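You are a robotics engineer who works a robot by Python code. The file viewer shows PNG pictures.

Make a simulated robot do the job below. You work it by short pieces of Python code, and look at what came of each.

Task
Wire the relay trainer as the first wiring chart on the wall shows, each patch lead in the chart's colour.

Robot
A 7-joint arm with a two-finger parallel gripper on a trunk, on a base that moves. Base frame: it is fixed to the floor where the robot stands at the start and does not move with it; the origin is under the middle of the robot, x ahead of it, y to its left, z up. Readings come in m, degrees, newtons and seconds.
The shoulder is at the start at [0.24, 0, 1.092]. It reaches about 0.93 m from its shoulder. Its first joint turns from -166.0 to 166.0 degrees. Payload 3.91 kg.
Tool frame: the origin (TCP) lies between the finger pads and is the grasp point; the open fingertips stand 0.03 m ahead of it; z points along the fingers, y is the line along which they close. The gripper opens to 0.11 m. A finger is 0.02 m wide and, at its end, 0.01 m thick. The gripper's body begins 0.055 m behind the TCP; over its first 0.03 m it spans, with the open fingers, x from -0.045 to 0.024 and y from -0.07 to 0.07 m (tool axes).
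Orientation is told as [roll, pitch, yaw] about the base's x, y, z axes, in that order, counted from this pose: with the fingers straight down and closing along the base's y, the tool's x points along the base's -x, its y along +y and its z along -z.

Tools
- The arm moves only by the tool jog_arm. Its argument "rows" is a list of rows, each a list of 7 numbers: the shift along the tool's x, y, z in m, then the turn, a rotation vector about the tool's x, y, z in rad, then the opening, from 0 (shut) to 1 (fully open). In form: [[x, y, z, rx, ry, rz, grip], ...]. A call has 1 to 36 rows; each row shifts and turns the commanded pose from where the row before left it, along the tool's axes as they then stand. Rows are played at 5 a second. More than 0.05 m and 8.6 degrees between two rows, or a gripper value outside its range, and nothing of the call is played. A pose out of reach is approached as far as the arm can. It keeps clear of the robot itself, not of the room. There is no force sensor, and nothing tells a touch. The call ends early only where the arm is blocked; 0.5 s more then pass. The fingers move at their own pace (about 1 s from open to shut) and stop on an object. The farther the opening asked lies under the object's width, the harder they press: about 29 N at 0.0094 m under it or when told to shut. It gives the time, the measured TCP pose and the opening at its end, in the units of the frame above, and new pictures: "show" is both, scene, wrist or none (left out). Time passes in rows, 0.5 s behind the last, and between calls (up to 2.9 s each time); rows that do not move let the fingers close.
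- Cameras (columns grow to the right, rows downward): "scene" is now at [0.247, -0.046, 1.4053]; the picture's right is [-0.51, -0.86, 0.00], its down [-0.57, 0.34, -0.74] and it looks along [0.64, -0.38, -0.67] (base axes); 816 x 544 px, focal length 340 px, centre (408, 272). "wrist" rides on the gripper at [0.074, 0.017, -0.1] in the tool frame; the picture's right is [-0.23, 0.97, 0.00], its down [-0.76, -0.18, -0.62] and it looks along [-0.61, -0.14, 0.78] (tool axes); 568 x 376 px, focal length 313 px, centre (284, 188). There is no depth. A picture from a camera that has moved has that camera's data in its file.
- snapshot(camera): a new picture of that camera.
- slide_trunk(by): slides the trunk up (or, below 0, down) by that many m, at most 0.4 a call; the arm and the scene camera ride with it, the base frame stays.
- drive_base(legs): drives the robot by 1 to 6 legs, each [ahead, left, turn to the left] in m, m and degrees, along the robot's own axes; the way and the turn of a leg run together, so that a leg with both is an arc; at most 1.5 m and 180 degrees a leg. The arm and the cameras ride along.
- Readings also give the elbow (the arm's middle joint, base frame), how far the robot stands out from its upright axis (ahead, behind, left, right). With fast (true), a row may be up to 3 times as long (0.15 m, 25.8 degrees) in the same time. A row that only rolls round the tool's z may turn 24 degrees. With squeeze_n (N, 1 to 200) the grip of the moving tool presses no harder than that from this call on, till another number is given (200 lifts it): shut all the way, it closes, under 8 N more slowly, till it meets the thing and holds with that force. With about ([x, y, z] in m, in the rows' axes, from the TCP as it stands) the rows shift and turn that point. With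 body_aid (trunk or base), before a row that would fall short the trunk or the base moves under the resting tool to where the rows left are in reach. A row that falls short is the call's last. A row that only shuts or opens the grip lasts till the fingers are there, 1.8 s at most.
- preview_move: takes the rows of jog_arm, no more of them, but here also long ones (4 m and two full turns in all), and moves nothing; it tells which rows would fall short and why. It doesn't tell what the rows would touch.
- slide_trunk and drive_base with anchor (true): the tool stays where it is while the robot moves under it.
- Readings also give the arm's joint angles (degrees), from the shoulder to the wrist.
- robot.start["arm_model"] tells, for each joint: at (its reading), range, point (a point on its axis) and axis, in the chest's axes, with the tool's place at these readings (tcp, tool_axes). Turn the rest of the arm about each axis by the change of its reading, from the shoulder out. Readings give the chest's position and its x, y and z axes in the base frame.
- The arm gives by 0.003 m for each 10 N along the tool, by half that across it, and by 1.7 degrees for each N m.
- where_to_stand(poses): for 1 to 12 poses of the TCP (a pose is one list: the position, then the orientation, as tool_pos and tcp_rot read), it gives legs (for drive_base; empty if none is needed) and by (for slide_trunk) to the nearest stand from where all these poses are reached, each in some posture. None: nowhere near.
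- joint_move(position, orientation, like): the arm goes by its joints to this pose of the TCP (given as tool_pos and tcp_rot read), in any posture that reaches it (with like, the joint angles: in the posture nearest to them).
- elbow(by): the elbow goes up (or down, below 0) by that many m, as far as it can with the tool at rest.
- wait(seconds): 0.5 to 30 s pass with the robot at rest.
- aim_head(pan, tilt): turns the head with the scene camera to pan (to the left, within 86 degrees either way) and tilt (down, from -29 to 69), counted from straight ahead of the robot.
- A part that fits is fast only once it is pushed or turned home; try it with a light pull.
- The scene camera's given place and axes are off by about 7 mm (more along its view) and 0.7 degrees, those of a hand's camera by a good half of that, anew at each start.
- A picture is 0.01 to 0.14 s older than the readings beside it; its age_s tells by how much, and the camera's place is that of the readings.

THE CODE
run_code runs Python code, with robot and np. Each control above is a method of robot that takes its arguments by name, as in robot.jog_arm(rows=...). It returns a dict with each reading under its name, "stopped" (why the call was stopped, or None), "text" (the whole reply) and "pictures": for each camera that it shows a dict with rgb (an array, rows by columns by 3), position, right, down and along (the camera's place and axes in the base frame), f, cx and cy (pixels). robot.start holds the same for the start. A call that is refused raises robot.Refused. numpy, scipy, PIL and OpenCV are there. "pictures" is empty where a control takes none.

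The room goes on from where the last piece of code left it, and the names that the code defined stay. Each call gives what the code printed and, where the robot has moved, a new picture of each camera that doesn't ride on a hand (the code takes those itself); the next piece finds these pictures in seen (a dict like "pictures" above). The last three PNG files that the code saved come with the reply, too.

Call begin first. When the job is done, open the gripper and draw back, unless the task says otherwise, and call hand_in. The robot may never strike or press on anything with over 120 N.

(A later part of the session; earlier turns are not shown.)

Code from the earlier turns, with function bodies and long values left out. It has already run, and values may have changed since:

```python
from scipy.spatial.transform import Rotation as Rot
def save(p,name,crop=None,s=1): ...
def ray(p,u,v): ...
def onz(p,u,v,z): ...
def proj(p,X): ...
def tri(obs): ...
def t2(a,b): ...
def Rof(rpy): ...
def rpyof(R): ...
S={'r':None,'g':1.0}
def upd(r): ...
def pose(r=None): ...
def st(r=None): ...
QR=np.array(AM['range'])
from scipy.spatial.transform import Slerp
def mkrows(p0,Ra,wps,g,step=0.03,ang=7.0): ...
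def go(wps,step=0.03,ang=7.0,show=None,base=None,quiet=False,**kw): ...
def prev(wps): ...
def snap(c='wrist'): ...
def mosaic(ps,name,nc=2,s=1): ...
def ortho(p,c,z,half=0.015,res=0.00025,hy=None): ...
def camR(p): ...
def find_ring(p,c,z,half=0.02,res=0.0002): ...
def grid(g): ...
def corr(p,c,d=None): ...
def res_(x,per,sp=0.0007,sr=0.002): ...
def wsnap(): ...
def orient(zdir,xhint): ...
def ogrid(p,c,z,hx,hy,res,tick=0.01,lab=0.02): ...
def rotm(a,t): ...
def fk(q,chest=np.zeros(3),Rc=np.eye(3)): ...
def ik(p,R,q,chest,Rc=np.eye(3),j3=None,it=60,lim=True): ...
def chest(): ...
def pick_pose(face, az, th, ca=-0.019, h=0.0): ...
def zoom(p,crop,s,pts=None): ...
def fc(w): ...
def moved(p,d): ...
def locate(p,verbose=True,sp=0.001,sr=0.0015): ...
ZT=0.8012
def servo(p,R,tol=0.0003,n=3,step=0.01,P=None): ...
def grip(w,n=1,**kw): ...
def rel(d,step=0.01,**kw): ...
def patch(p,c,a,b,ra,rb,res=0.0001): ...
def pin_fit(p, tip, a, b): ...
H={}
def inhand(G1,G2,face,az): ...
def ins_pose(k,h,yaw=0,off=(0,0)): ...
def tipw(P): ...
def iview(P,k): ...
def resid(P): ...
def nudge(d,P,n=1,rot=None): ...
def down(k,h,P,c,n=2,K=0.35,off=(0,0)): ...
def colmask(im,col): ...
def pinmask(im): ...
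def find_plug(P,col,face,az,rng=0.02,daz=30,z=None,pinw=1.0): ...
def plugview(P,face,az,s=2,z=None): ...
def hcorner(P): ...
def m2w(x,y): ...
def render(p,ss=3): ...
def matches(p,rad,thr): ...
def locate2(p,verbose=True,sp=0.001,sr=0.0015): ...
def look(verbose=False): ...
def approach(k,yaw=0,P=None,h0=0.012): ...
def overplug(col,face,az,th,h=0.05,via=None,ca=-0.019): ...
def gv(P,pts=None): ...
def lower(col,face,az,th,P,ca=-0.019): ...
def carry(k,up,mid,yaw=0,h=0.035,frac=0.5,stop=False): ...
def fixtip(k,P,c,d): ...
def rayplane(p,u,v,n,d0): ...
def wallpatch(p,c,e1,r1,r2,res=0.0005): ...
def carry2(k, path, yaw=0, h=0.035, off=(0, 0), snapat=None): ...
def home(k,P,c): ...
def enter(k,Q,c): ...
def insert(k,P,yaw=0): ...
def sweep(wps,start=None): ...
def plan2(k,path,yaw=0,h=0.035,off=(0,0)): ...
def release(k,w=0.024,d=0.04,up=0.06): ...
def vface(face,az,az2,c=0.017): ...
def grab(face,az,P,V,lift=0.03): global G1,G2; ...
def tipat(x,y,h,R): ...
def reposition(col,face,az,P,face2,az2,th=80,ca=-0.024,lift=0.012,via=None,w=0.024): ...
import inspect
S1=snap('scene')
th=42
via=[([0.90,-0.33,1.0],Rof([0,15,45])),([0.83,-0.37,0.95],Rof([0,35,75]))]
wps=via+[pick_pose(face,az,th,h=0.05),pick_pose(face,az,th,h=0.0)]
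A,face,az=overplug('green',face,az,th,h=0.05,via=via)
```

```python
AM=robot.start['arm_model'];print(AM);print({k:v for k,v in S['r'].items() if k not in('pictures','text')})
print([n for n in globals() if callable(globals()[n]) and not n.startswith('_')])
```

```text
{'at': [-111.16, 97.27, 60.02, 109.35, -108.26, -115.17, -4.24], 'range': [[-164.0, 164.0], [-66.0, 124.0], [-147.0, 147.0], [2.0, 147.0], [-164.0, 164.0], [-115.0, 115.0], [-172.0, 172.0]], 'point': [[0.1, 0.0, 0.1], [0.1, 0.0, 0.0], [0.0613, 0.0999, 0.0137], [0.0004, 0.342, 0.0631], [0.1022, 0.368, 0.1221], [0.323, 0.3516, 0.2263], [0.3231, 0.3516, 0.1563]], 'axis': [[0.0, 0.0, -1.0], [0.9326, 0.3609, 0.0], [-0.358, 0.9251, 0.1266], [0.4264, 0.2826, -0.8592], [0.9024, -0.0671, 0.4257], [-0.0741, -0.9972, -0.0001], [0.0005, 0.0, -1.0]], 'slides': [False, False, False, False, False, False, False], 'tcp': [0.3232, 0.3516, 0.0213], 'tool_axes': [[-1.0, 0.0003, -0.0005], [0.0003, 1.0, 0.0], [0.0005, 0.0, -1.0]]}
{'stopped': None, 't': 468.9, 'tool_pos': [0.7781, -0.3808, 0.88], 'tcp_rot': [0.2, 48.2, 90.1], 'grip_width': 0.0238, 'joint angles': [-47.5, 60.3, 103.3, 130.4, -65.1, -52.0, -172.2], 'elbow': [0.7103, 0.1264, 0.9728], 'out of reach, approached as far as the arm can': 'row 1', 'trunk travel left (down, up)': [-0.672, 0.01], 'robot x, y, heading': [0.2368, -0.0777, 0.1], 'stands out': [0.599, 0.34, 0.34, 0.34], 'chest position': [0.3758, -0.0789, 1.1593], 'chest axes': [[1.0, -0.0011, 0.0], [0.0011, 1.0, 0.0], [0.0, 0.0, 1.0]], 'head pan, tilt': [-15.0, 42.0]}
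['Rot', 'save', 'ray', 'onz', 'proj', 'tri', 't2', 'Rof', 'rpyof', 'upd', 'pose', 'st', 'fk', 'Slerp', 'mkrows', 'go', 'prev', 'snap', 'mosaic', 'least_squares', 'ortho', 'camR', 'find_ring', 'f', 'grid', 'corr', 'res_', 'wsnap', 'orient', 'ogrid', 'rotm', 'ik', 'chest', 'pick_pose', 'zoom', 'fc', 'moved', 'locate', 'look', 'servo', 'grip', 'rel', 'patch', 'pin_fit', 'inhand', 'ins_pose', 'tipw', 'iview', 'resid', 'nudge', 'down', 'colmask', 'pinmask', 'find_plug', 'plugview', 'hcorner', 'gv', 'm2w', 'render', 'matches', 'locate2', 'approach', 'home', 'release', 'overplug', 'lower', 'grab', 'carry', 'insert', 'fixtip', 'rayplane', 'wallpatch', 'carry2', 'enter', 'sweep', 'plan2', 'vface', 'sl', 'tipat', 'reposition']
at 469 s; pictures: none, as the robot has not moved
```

```python
C,Rc=chest();qn=np.array(S['r']['joint angles']);print(QR.tolist())
def scan(p,R,C,Rc,q):
    out=[]
    for j3 in range(30,146,5):
        q2,e=ik(p,R,q,C,Rc,j3=j3)
        if e<5e-4: 
            m=min((q2-QR[:,0]).min(),(QR[:,1]-q2).min());out.append((j3,round(fk(q2,C,Rc)[2][3][2],3),round(m,1),np.round(q2).astype(int).tolist()))
    return out
pp=pick_pose(face,az,42,h=0)
for dx,dy,hd in [(0,0,0),(0,-0.05,0),(0,0.06,0),(-0.06,0,0),(-0.1,0,0),(-0.06,0.06,0),(0,0.12,0)]:
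    o=scan(*pp,C+[dx,dy,0],Rc,qn);print(dx,dy,hd)
    for x in o[::2]:print('   ',x)
```

```text
[[-164.0, 164.0], [-66.0, 124.0], [-147.0, 147.0], [2.0, 147.0], [-164.0, 164.0], [-115.0, 115.0], [-172.0, 172.0]]
0 0 0
    (30, np.float64(0.798), np.float64(17.4), [-5, -2, 30, 125, -43, -98, -129])
    (40, np.float64(0.798), np.float64(17.1), [-15, -3, 40, 125, -42, -98, -128])
    (50, np.float64(0.799), np.float64(16.6), [-26, -3, 50, 125, -42, -98, -128])
    (60, np.float64(0.799), np.float64(15.8), [-36, -4, 60, 125, -41, -99, -127])
    (70, np.float64(0.8), np.float64(14.3), [-48, -6, 70, 125, -40, -101, -125])
    (105, np.float64(0.894), np.float64(15.5), [-54, 44, 105, 125, -62, -61, -156])
    (135, np.float64(1.226), np.float64(11.6), [-21, 105, 135, 125, -152, 10, -111])
    (145, np.float64(0.798), np.float64(2.0), [-119, 2, 145, 125, -44, -96, -130])
0 -0.05 0
    (30, np.float64(0.798), np.float64(11.3), [-14, -6, 30, 128, -45, -104, -123])
    (40, np.float64(0.799), np.float64(10.3), [-25, -6, 40, 128, -44, -105, -122])
    (50, np.float64(0.8), np.float64(9.0), [-36, -8, 50, 128, -43, -106, -120])
    (60, np.float64(0.802), np.float64(6.9), [-47, -10, 60, 128, -41, -108, -118])
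    (70, np.float64(0.813), np.float64(1.7), [-62, -18, 70, 128, -34, -113, -111])
    (115, np.float64(1.017), np.float64(10.9), [-54, 69, 115, 128, -72, -38, -161])
    (135, np.float64(1.222), np.float64(12.0), [-30, 104, 135, 128, -149, 6, -108])
    (145, np.float64(0.798), np.float64(2.0), [-126, 6, 145, 128, -49, -99, -127])
0 0.06 0
    (30, np.float64(0.801), np.float64(24.1), [5, 3, 30, 120, -40, -91, -135])
    (40, np.float64(0.801), np.float64(24.6), [-5, 3, 40, 120, -40, -90, -136])
    (50, np.float64(0.802), np.float64(25.1), [-15, 4, 50, 120, -41, -90, -137])
    (60, np.float64(0.802), np.float64(25.9), [-24, 5, 60, 120, -42, -89, -138])
    (70, np.float64(0.803), np.float64(26.9), [-33, 7, 70, 120, -43, -88, -139])
    (80, np.float64(0.807), np.float64(26.9), [-40, 11, 80, 120, -45, -84, -142])
    (90, np.float64(0.827), np.float64(21.7), [-44, 23, 90, 120, -50, -76, -150])
    (100, np.float64(0.9), np.float64(7.7), [-40, 45, 100, 120, -58, -58, -164])
    (140, np.float64(1.254), np.float64(7.0), [-5, 109, 140, 120, -139, 16, -137])
-0.06 0 0
    (30, np.float64(0.806), np.float64(19.4), [-6, 7, 30, 116, -47, -96, -129])
    (40, np.float64(0.807), np.float64(20.4), [-15, 8, 40, 116, -48, -95, -130])
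    (50, np.float64(0.808), np.float64(21.9), [-24, 9, 50, 116, -50, -93, -131])
    (60, np.float64(0.81), np.float64(23.9), [-33, 12, 60, 116, -51, -91, -133])
    (70, np.float64(0.815), np.float64(27.3), [-40, 15, 70, 116, -54, -88, -135])
    (80, np.float64(0.828), np.float64(31.3), [-46, 22, 80, 116, -58, -82, -139])
    (90, np.float64(0.864), np.float64(26.6), [-48, 35, 90, 116, -65, -71, -145])
    (100, np.float64(0.939), np.float64(19.1), [-46, 53, 100, 116, -73, -54, -153])
    (110, np.float64(1.039), np.float64(12.4), [-40, 72, 110, 116, -80, -34, -160])
    (120, np.float64(1.133), np.float64(8.3), [-33, 89, 120, 116, -88, -16, -164])
    (130, np.float64(1.203), np.float64(17.0), [-24, 101, 130, 116, -115, -2, -145])
-0.1 0 0
    (30, np.float64(0.816), np.float64(21.2), [-7, 13, 30, 109, -50, -94, -128])
    (40, np.float64(0.818), np.float64(23.1), [-15, 15, 40, 109, -52, -92, -130])
    (50, np.float64(0.821), np.float64(25.6), [-23, 17, 50, 109, -54, -89, -131])
    (60, np.float64(0.828), np.float64(29.0), [-31, 20, 60, 109, -57, -86, -134])
    (70, np.float64(0.84), np.float64(34.0), [-37, 26, 70, 109, -61, -81, -137])
    (80, np.float64(0.864), np.float64(31.4), [-41, 34, 80, 109, -66, -73, -141])
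    (90, np.float64(0.909), np.float64(26.9), [-43, 46, 90, 109, -73, -62, -145])
    (100, np.float64(0.98), np.float64(22.9), [-41, 61, 100, 109, -82, -47, -149])
    (110, np.float64(1.064), np.float64(21.7), [-37, 77, 110, 109, -93, -31, -150])
    (120, np.float64(1.142), np.float64(27.0), [-31, 90, 120, 109, -110, -16, -143])
    (145, np.float64(0.817), np.float64(2.0), [-130, -14, 145, 109, -40, -103, -119])
-0.06 0.06 0
    (30, np.float64(0.812), np.float64(25.6), [2, 11, 30, 111, -45, -89, -134])
    (40, np.float64(0.814), np.float64(27.2), [-6, 13, 40, 111, -46, -88, -136])
    (50, np.float64(0.817), np.float64(29.2), [-15, 15, 50, 111, -48, -86, -137])
    (60, np.float64(0.822), np.float64(32.1), [-22, 18, 60, 111, -51, -83, -140])
    (70, np.float64(0.832), np.float64(28.6), [-29, 23, 70, 111, -54, -79, -143])
    (80, np.float64(0.853), np.float64(23.9), [-34, 31, 80, 111, -58, -72, -148])
    (90, np.float64(0.896), np.float64(17.4), [-36, 43, 90, 111, -64, -61, -155])
    (100, np.float64(0.969), np.float64(9.8), [-34, 59, 100, 111, -71, -46, -162])
    (110, np.float64(1.058), np.float64(1.9), [-29, 76, 110, 111, -76, -30, -170])
    (145, np.float64(0.813), np.float64(2.0), [-119, -12, 145, 111, -37, -97, -125])
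0 0.12 0
    (30, np.float64(0.809), np.float64(30.2), [13, 9, 30, 114, -38, -85, -142])
    (40, np.float64(0.81), np.float64(28.8), [4, 10, 40, 114, -39, -84, -143])
    (50, np.float64(0.811), np.float64(27.0), [-4, 12, 50, 114, -40, -82, -145])
    (60, np.float64(0.815), np.float64(24.6), [-12, 14, 60, 114, -42, -80, -147])
    (70, np.float64(0.822), np.float64(21.0), [-20, 19, 70, 114, -44, -77, -151])
    (80, np.float64(0.839), np.float64(15.4), [-25, 26, 80, 114, -48, -71, -157])
    (90, np.float64(0.879), np.float64(6.6), [-27, 39, 90, 114, -53, -61, -165])
    (135, np.float64(1.23), np.float64(3.5), [0, 105, 135, 114, -160, 13, -118])
    (145, np.float64(0.809), np.float64(2.0), [-107, -9, 145, 114, -32, -90, -134])
at 469 s; pictures: none, as the robot has not moved
```

```python
qi=[-20.0, 99.5, 108.6, 102.1, -55.3, -67.8, -94.5]
for k in ('B8','B5','F9'):
    o=scan(*ins_pose(k,-0.025),C+[-0.1,0,0],Rc,qi);print(k,[x for x in o if x[1]>1.08][::2])
r=upd(robot.drive_base(legs=[[-0.10,0,0]],anchor=True));st();print(r['text'])
upd(robot.elbow(by=0.12));st()
```

```text
B8 [(95, np.float64(1.087), np.float64(45.0), [-4, 79, 95, 67, -45, -67, -75]), (105, np.float64(1.123), np.float64(38.4), [-3, 86, 105, 67, -53, -62, -79]), (115, np.float64(1.156), np.float64(32.0), [-1, 92, 115, 67, -61, -57, -84]), (125, np.float64(1.186), np.float64(22.0), [3, 97, 125, 67, -69, -51, -87]), (135, np.float64(1.211), np.float64(12.0), [7, 102, 135, 67, -76, -45, -89]), (145, np.float64(1.23), np.float64(2.0), [11, 106, 145, 67, -84, -39, -91])]
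B5 [(100, np.float64(1.101), np.float64(42.4), [-21, 82, 100, 81, -46, -64, -74]), (110, np.float64(1.147), np.float64(34.0), [-19, 90, 110, 81, -53, -57, -80]), (120, np.float64(1.189), np.float64(26.5), [-15, 97, 120, 81, -60, -50, -86]), (130, np.float64(1.224), np.float64(17.0), [-10, 104, 130, 81, -66, -44, -91]), (140, np.float64(1.251), np.float64(7.0), [-5, 109, 140, 81, -71, -37, -95])]
F9 [(100, np.float64(1.101), np.float64(40.5), [-4, 82, 100, 81, -44, -74, -88]), (110, np.float64(1.147), np.float64(34.0), [-2, 90, 110, 81, -53, -68, -94]), (120, np.float64(1.189), np.float64(26.4), [2, 98, 120, 81, -60, -61, -99]), (130, np.float64(1.224), np.float64(17.0), [6, 104, 130, 81, -67, -54, -103]), (140, np.float64(1.252), np.float64(7.0), [12, 109, 140, 81, -74, -47, -107])]
t 471.5 pos [0.7772, -0.3806, 0.8801] rot [0.2, 48.2, 90.1] w 0.0238 q [-41.4, 62.8, 94.9, 113.8, -80.4, -51.2, -156.9] elb [0.6362, 0.1044, 0.9912]
t: 471.5
tool_pos: [0.7772, -0.3806, 0.8801]
tcp_rot: [0.2, 48.2, 90.1]
grip_width: 0.0238
joint angles: [-41.4, 62.8, 94.9, 113.8, -80.4, -51.2, -156.9]
elbow: [0.6362, 0.1044, 0.9912]
trunk travel left (down, up): [-0.673, 0.01]
robot x, y, heading: [0.1357, -0.0818, -0.3]
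stands out: [0.699, 0.34, 0.34, 0.34]
chest position: [0.2739, -0.079, 1.1582]
chest axes: [[1.0, -0.0011, 0.0005], [0.0011, 1.0, 0.0], [-0.0005, 0.0, 1.0]]
head pan, tilt: [-15.0, 42.0]
t 472.7 pos [0.7773, -0.3807, 0.8798] rot [0.2, 48.1, 90.2] w 0.0238 q [-37.0, 83.9, 107.9, 113.9, -93.0, -29.7, -158.9] elb [0.6797, 0.1087, 1.1098]
at 473 s; pictures: scene
```

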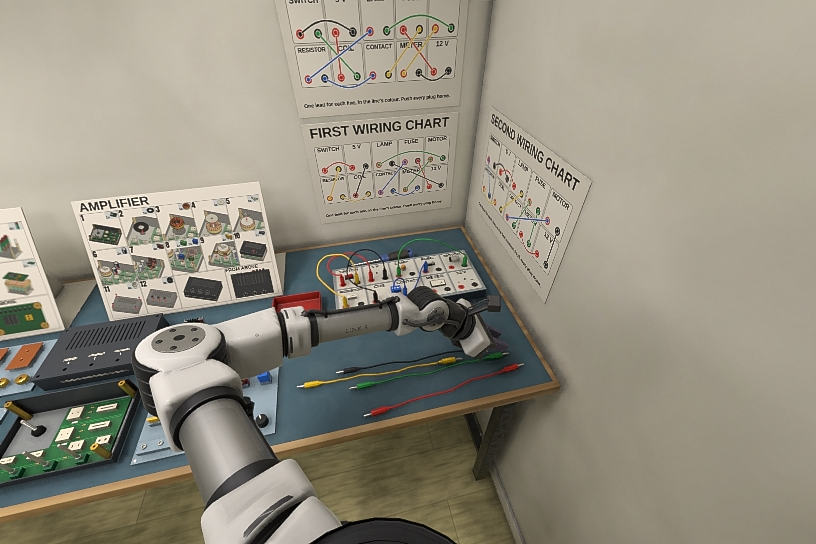

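```python
grip(0.020,2)
A=look(True);face,az,s=find_plug(A,'green',face,az)
P,face,az,V=lower('green',face,az,th,A);st()
```

```text
no panel features
no rings
plug green score 1.24 [ 0.7789 -0.4144] -91.5
t 474.5 pos [0.7786, -0.3793, 0.8438] rot [0.2, 48.1, 88.4] w 0.0199 q [-36.7, 79.8, 110.2, 110.4, -94.4, -29.5, -151.8] elb [0.6778, 0.1055, 1.0813]
plug green score 1.28 [ 0.7784 -0.4136] -91.5
plug green score 1.25 [ 0.7797 -0.4137] -91.5
corner height 2.43 0
t 475.5 pos [0.7792, -0.3799, 0.8319] rot [-0.6, 47.8, 88.3] w 0.0199 q [-36.1, 79.4, 111.5, 109.9, -91.7, -28.2, -153.6] elb [0.6784, 0.104, 1.0789]
at 476 s; pictures: scene, a.png
```

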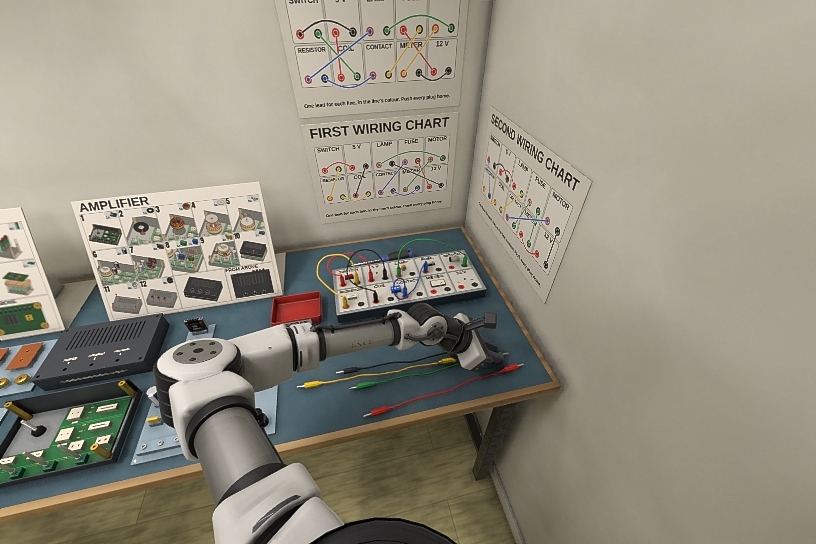

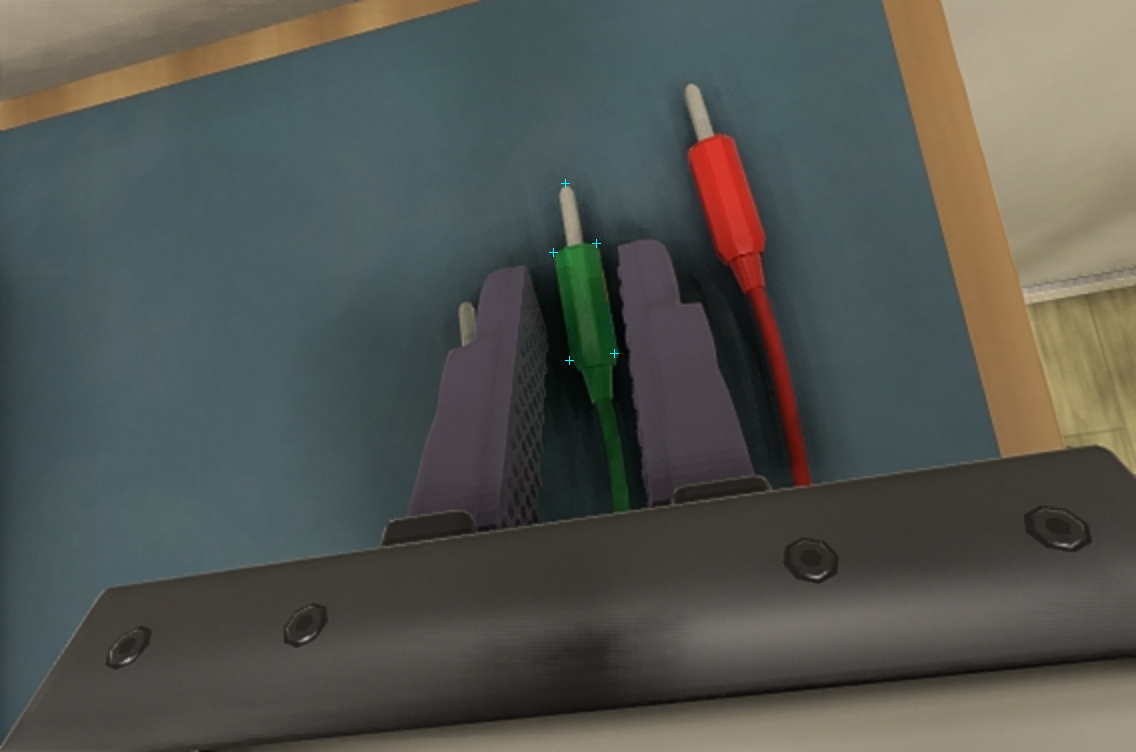

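```python
grab(face,az,P,V);st()
path=[([0.79,-0.31,0.93],0),([0.81,-0.23,1.03],0),([0.865,-0.20,1.09],0.05),([0.865,-0.26,1.03],0.1),([0.865,-0.33,0.95],0.2),([0.91,-0.33,0.93],0.6)]
plan2('F6',path,0)
```

```text
pinch 0.0104 2.32
no panel features
no rings
grip 0.0096 corner -0.2 -0.21 sd 0.7
in hand [0.0181 0.0006 0.0526] [ 0.6699 -0.      0.7424] {'da': np.float64(0.45), 'db': np.float64(-1.25), 'ang': np.float64(-1.1), 'width': np.float64(3.7)} px [281.3108  89.0464]
in hand [0.0181 0.0007 0.0526] [ 0.6699 -0.      0.7424] {'da': np.float64(0.45), 'db': np.float64(-1.29), 'ang': np.float64(-0.8), 'width': np.float64(4.0)} px [281.4515  89.0144]
t 480.7 pos [0.778, -0.3803, 0.8545] rot [-0.7, 47.8, 88.5] w 0.0096 q [-36.5, 81.6, 109.5, 112.0, -92.5, -29.4, -155.7] elb [0.6808, 0.1012, 1.0946]
max x 0.96 min y -0.402 min z 0.856 max y by poster None
every row is in reach
at 481 s; pictures: scene, b.png
```

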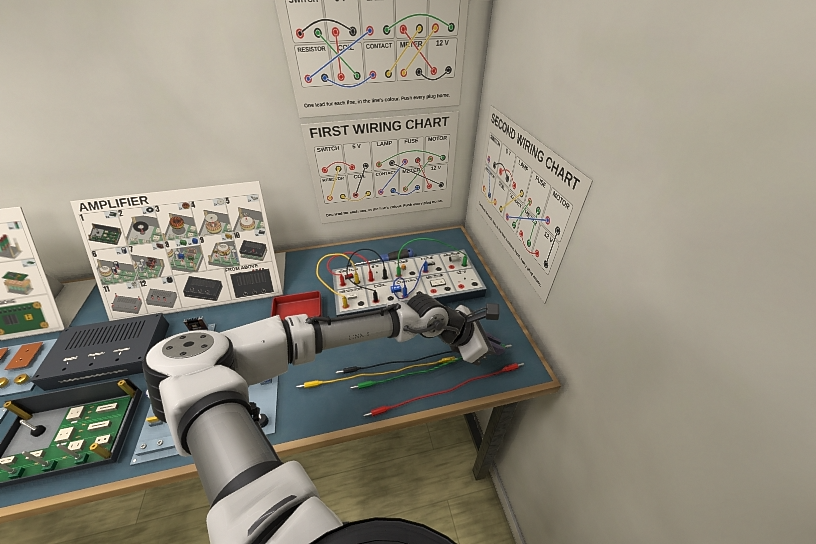

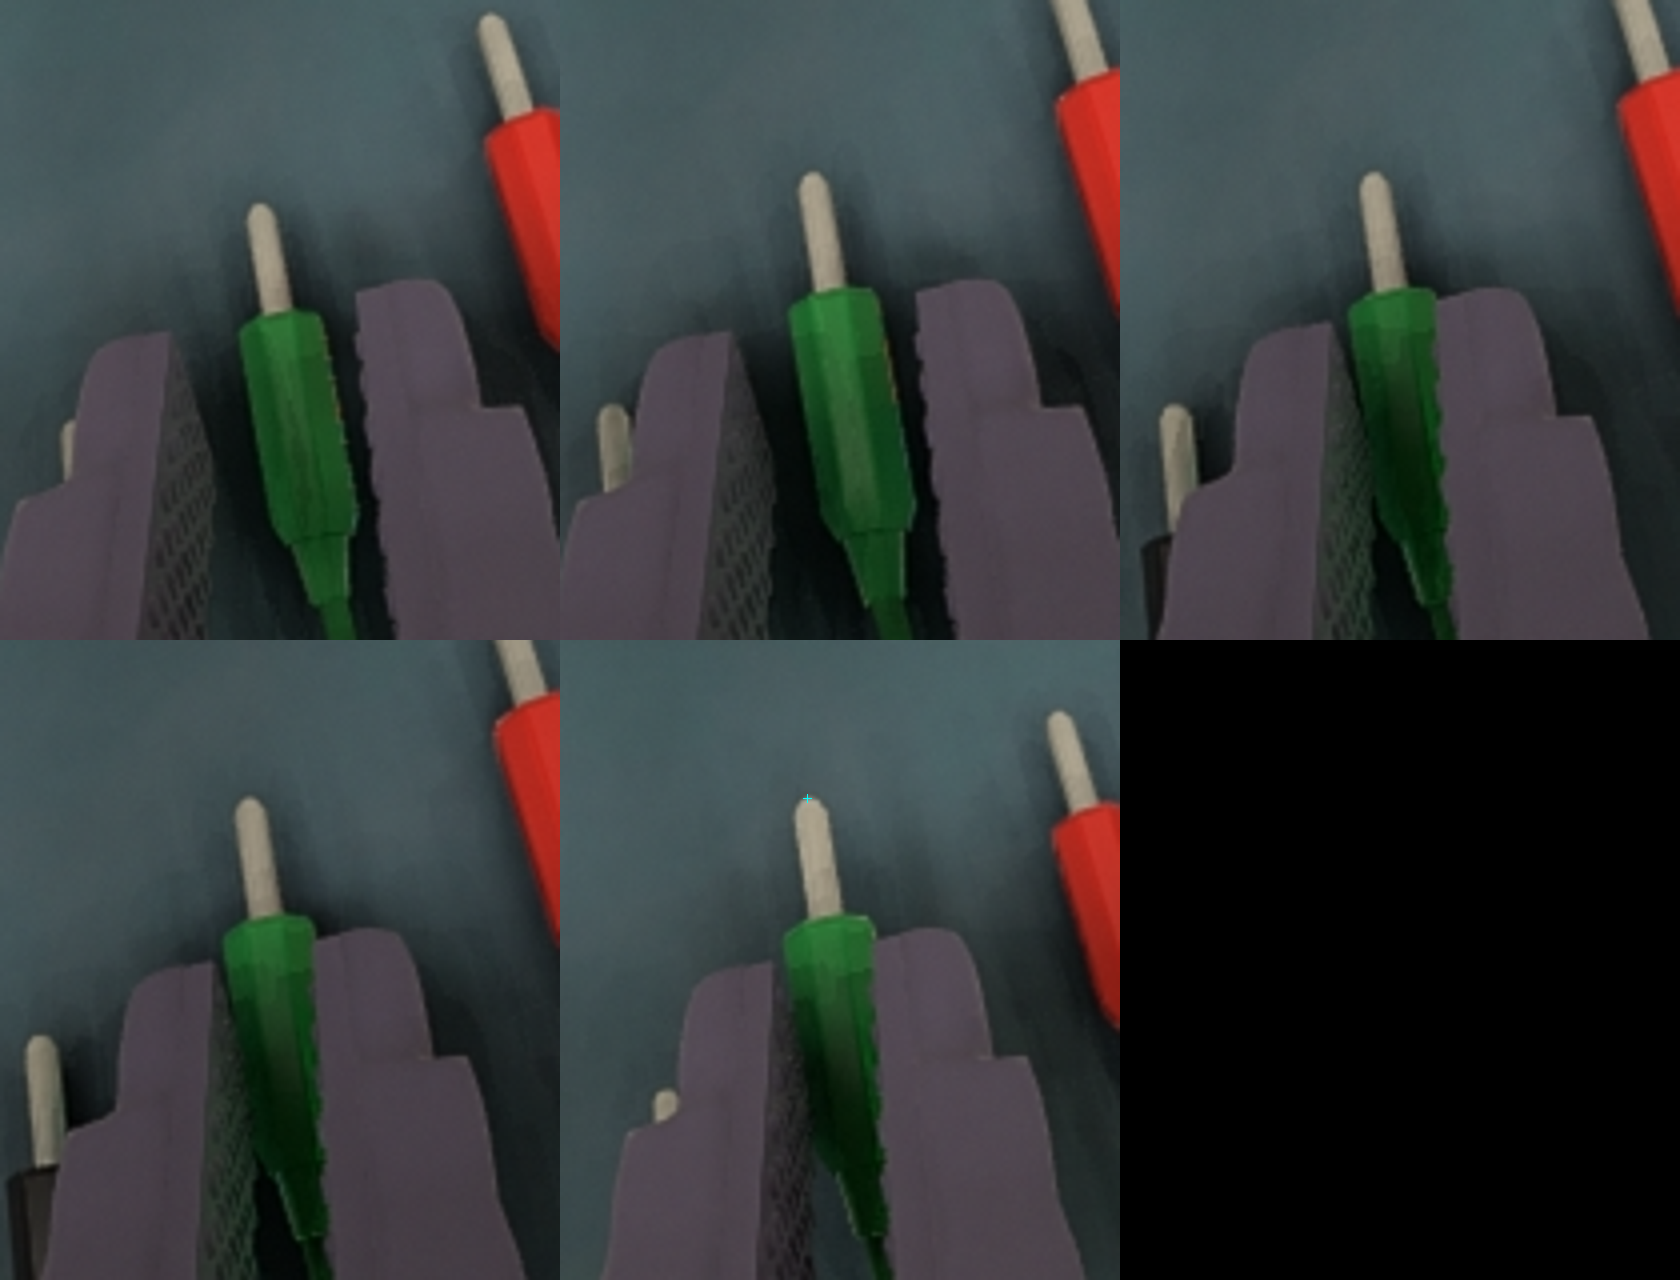

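```python
def mkwp(k,yaw=0):
    p1,R1=ins_pose(k,0.035,yaw);p,R=pose();sl=Slerp([0,1],Rot.from_matrix([R,R1]));rear=H['tip']-0.055*H['a']
    return lambda q,f:(np.array(q)-sl(f).as_matrix()@rear,sl(f).as_matrix())
def steps(W,path,crop=(270,220,570,440),s=2,step=0.015,nc=2):
    V=[]
    for q,f in path:
        r=go([W(q,f)],step=step)
        if r['stopped']:raise Exception('stopped')
        if r['elbow'][2]<1.08: upd(robot.elbow(by=0.08));st()
        V.append(zoom(snap('scene'),crop,s))
    mosaic(V,'a.png',nc=nc);return V
W=mkwp('F6')
steps(W,[([0.785,-0.32,0.93],0),([0.79,-0.24,1.02],0),([0.80,-0.19,1.075],0.05)],s=3);
```

```text
t 482.9 pos [0.7883, -0.3235, 0.9535] rot [-0.6, 47.9, 88.4] w 0.0096 q [-46.7, 87.3, 99.3, 118.3, -105.1, -38.9, -149.4] elb [0.6487, 0.1578, 1.1375]
t 485.0 pos [0.7914, -0.2442, 1.0426] rot [-0.7, 47.8, 88.4] w 0.0096 q [-58.6, 90.9, 86.3, 120.5, -119.4, -51.8, -141.9] elb [0.5944, 0.2107, 1.1632]
t 487.0 pos [0.7981, -0.1951, 1.0971] rot [-4.6, 44.0, 82.5] w 0.0096 q [-62.6, 94.2, 78.8, 117.2, -126.1, -62.3, -135.0] elb [0.5732, 0.2248, 1.1876]
at 488 s; pictures: scene, a.png
```

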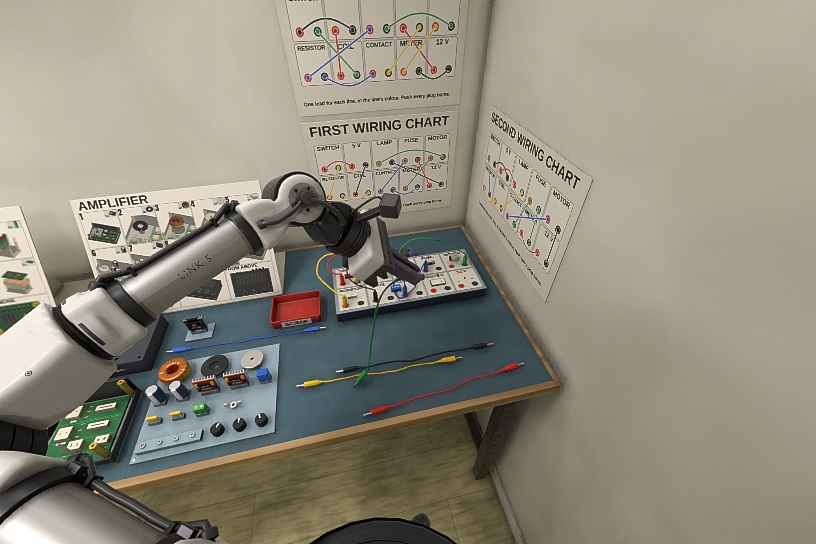

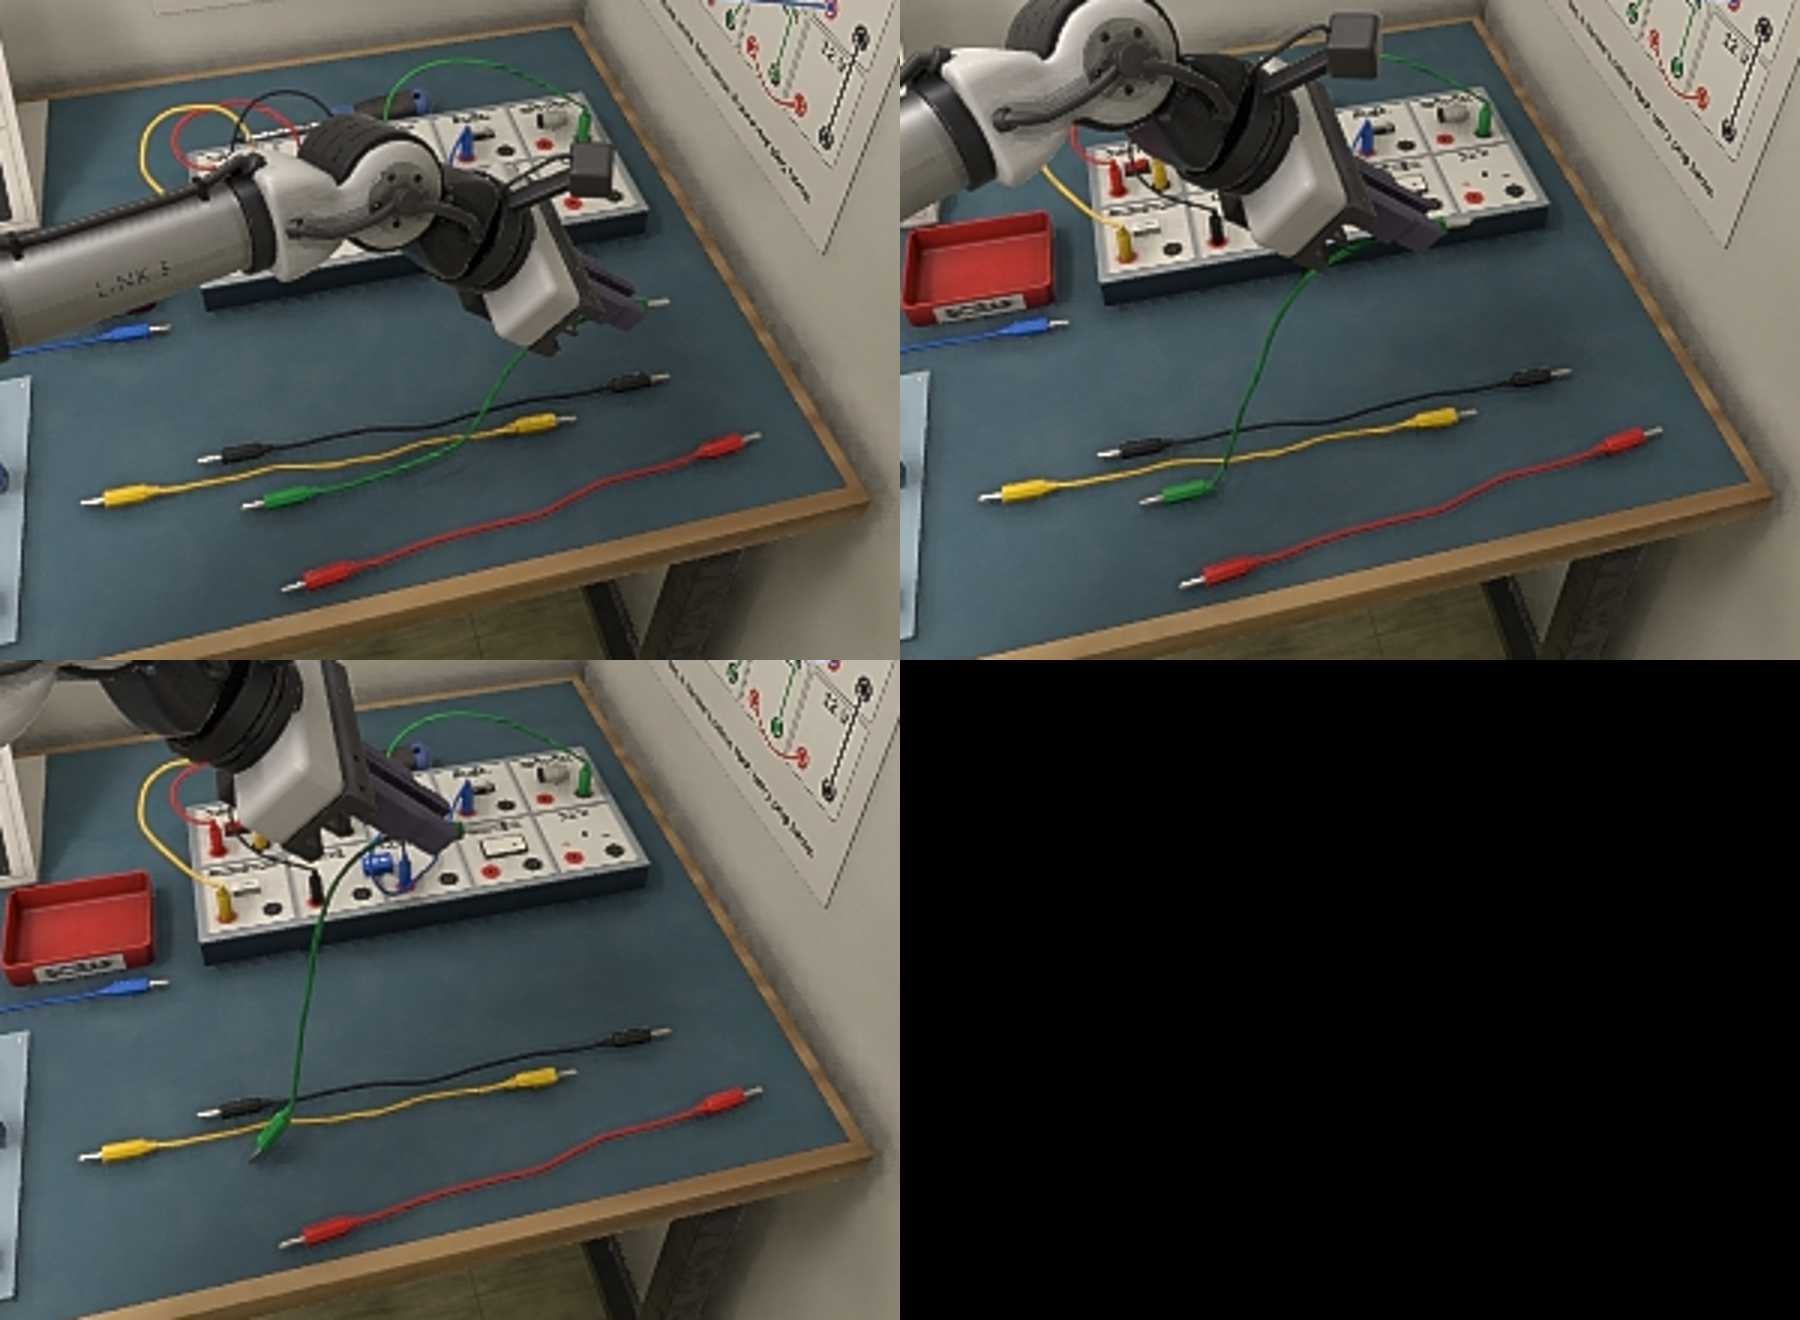

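```python
steps(W,[([0.80,-0.175,1.125],0.05),([0.862,-0.17,1.125],0.05),([0.862,-0.17,1.10],0.05),([0.862,-0.20,1.075],0.05)],s=3,step=0.008);
```

```text
t 489.9 pos [0.7977, -0.1814, 1.1449] rot [-5.4, 44.2, 81.5] w 0.0096 q [-63.6, 96.4, 73.2, 114.9, -130.6, -66.9, -134.5] elb [0.5642, 0.2241, 1.2047]
t 492.5 pos [0.86, -0.1757, 1.1466] rot [-5.3, 44.2, 81.9] w 0.0096 q [-57.0, 96.9, 75.1, 101.9, -130.9, -70.6, -129.2] elb [0.5988, 0.1993, 1.2042]
t 494.5 pos [0.8622, -0.1747, 1.1218] rot [-5.4, 43.7, 81.2] w 0.0096 q [-57.3, 95.1, 77.6, 103.0, -128.9, -69.1, -127.7] elb [0.5997, 0.2039, 1.199]
t 496.6 pos [0.8601, -0.2047, 1.0973] rot [-5.3, 44.3, 81.8] w 0.0096 q [-54.9, 93.7, 80.2, 105.2, -125.7, -64.5, -130.6] elb [0.6126, 0.1951, 1.1871]
at 497 s; pictures: scene, a.png
```

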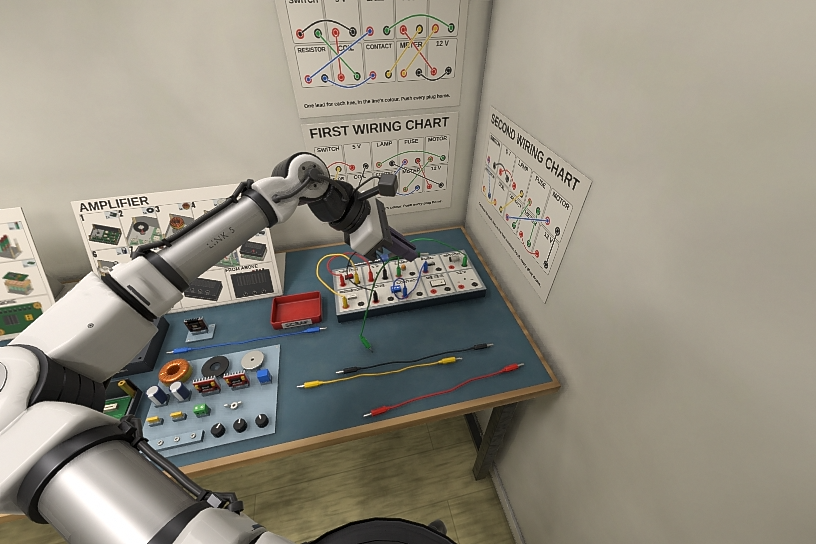

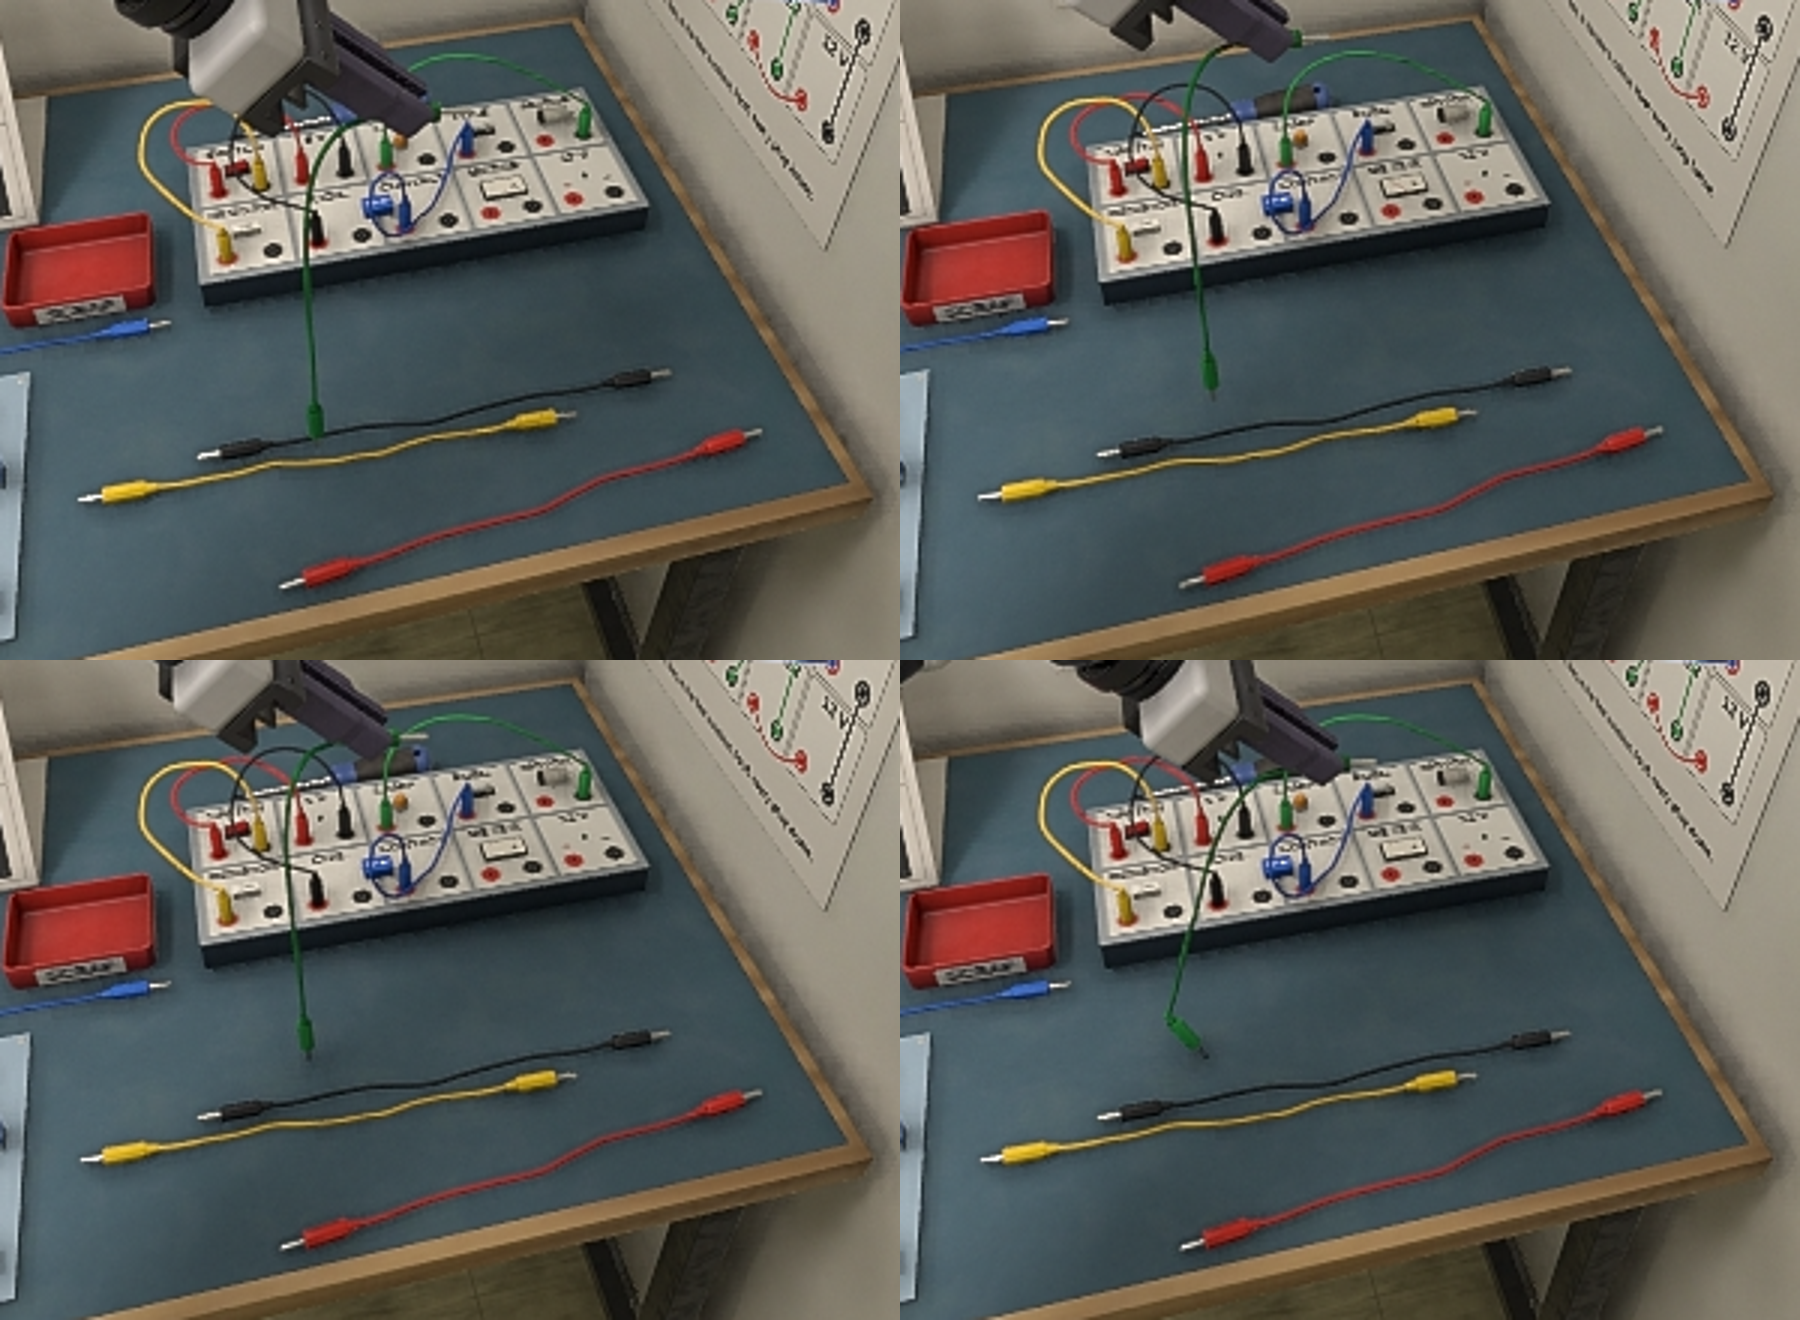

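```python
S1=snap('scene');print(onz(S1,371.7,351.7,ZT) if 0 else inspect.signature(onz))
V=steps(W,[([0.862,-0.17,1.12],0.05),([0.865,-0.13,1.118],0.05),([0.865,-0.19,1.098],0.05),([0.865,-0.22,1.075],0.05)],s=3,step=0.008);
```

```text
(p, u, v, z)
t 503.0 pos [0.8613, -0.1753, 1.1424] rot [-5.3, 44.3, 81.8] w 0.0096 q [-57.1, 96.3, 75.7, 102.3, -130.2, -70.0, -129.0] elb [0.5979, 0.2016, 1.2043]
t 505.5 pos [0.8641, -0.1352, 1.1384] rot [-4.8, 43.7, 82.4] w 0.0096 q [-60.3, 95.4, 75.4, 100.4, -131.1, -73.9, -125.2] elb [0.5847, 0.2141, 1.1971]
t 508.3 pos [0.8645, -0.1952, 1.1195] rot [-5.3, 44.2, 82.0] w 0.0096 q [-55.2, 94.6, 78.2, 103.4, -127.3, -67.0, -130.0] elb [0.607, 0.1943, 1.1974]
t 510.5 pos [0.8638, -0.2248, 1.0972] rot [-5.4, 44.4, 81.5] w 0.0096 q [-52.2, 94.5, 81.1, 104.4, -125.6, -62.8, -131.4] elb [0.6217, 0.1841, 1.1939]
at 511 s; pictures: scene, a.png
```

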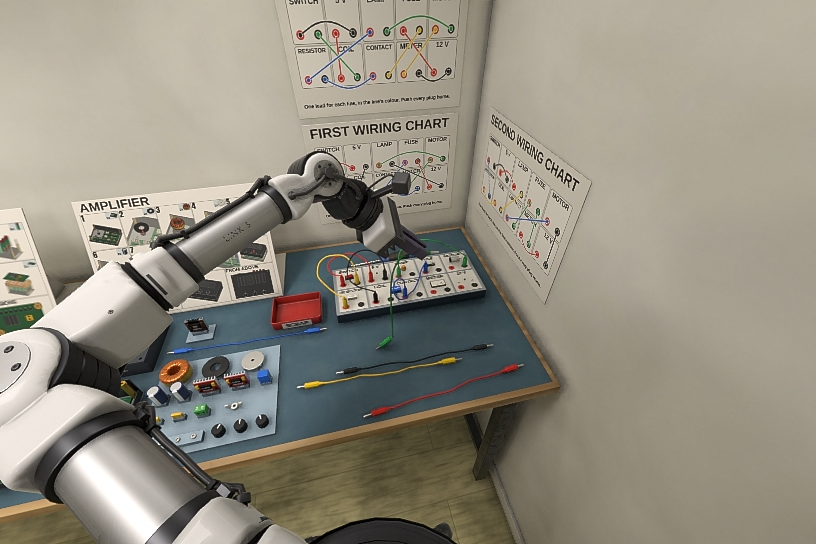

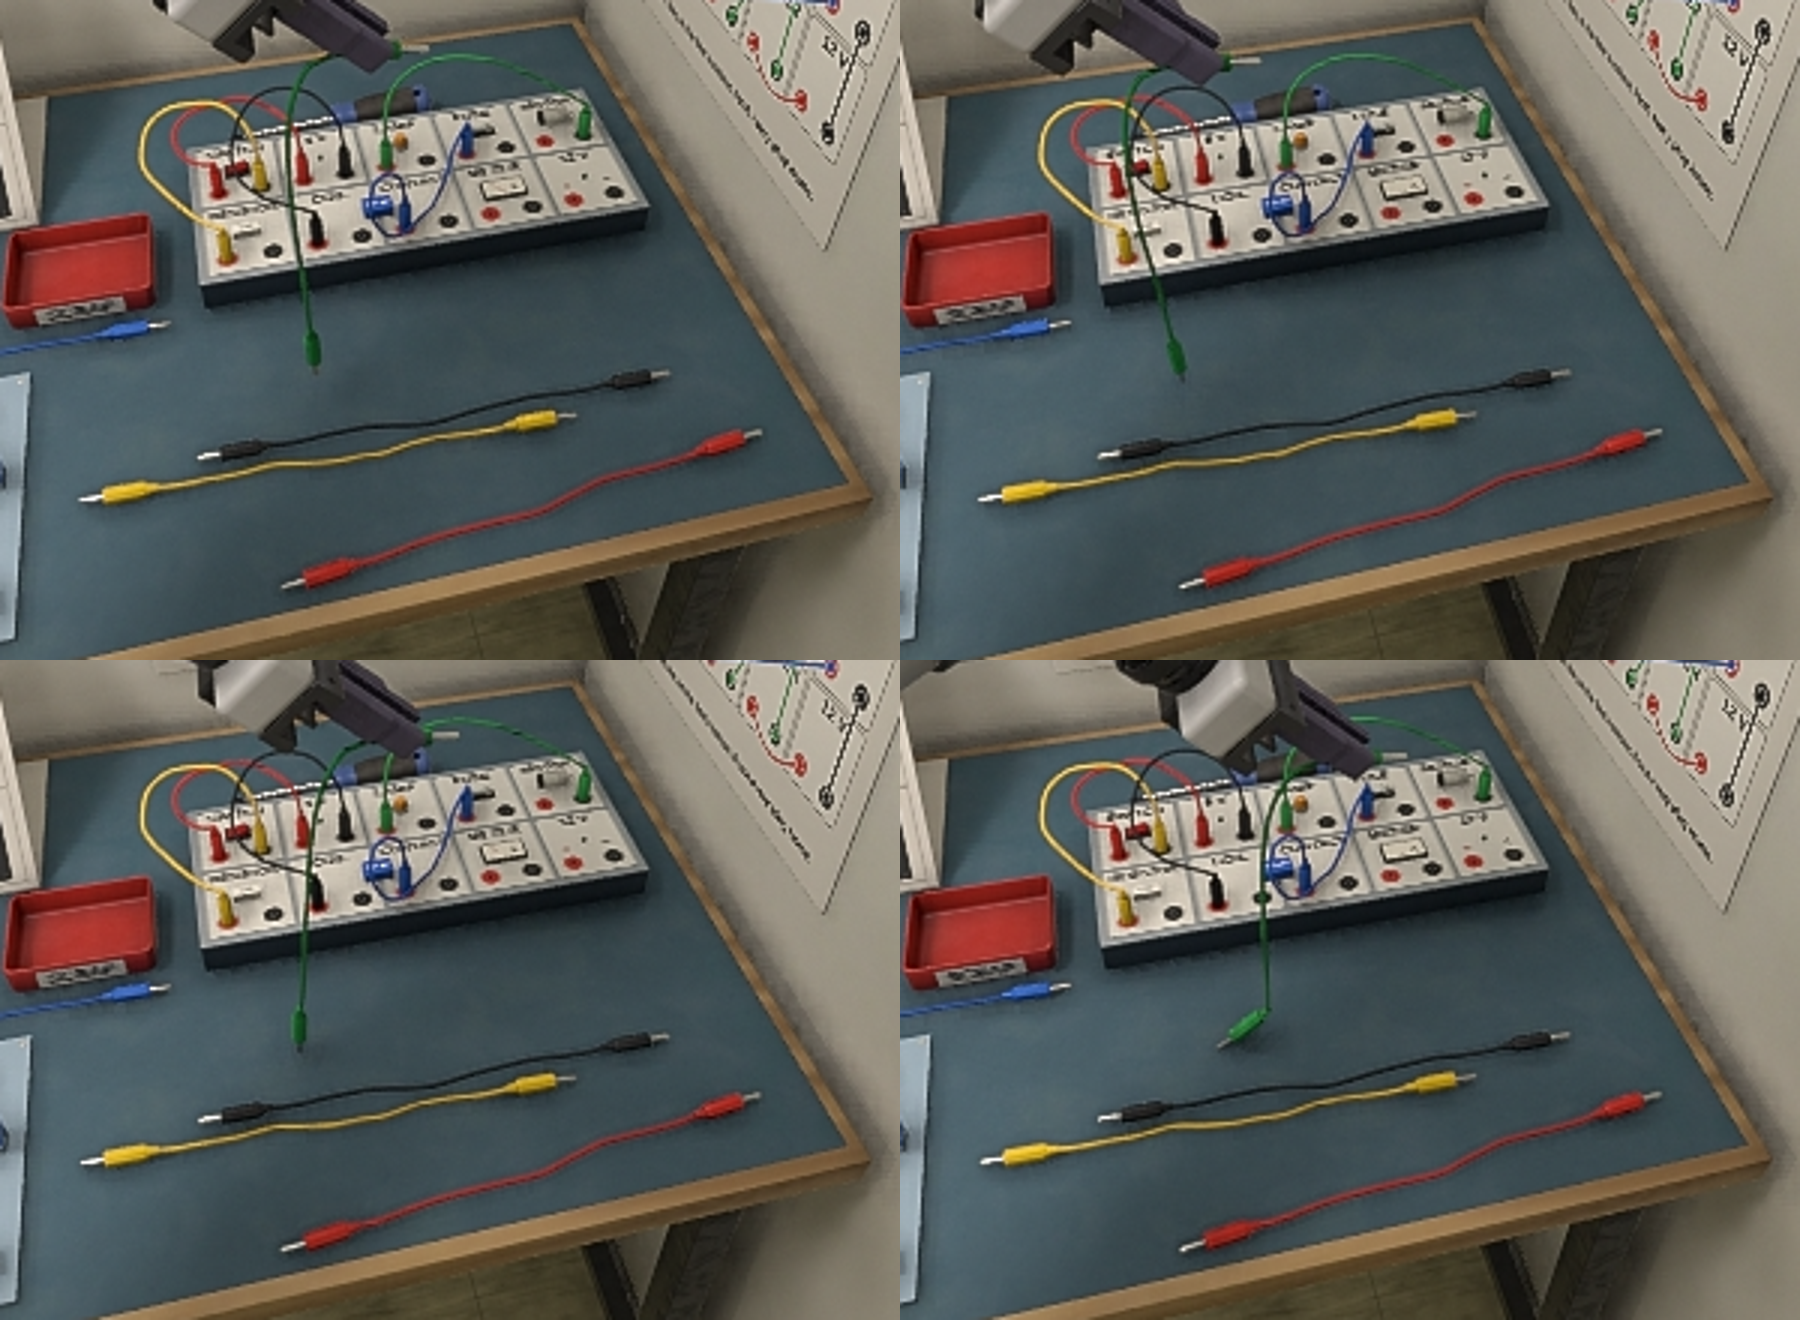

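```python
S1=snap('scene');print(onz(S1,376,349.3,ZT))
V=steps(W,[([0.865,-0.28,1.025],0.1),([0.875,-0.325,0.965],0.25),([0.915,-0.33,0.935],0.6),([0.96,-0.32,0.925],0.9)],s=3,step=0.012);
```

```text
[ 0.8693 -0.1532  0.8012]
t 512.3 pos [0.8617, -0.284, 1.0465] rot [-8.7, 40.1, 76.0] w 0.0096 q [-44.4, 94.0, 86.8, 105.1, -117.2, -57.3, -133.8] elb [0.6557, 0.1459, 1.1859]
t 514.2 pos [0.8672, -0.3366, 0.9832] rot [-16.3, 26.3, 61.8] w 0.0096 q [-33.5, 95.2, 95.1, 102.5, -104.0, -54.6, -130.7] elb [0.6937, 0.0843, 1.1933]
t 515.8 pos [0.8975, -0.3387, 0.9451] rot [-18.5, -7.2, 36.2] w 0.0096 q [-22.7, 102.9, 105.2, 100.7, -85.2, -58.8, -116.1] elb [0.7147, 0.0247, 1.238]
t 517.5 pos [0.9365, -0.3232, 0.9228] rot [-7.6, -34.4, 11.8] w 0.0096 q [-15.8, 107.8, 117.1, 101.6, -63.2, -58.8, -108.5] elb [0.7186, -0.0144, 1.2567]
at 518 s; pictures: scene, a.png
```

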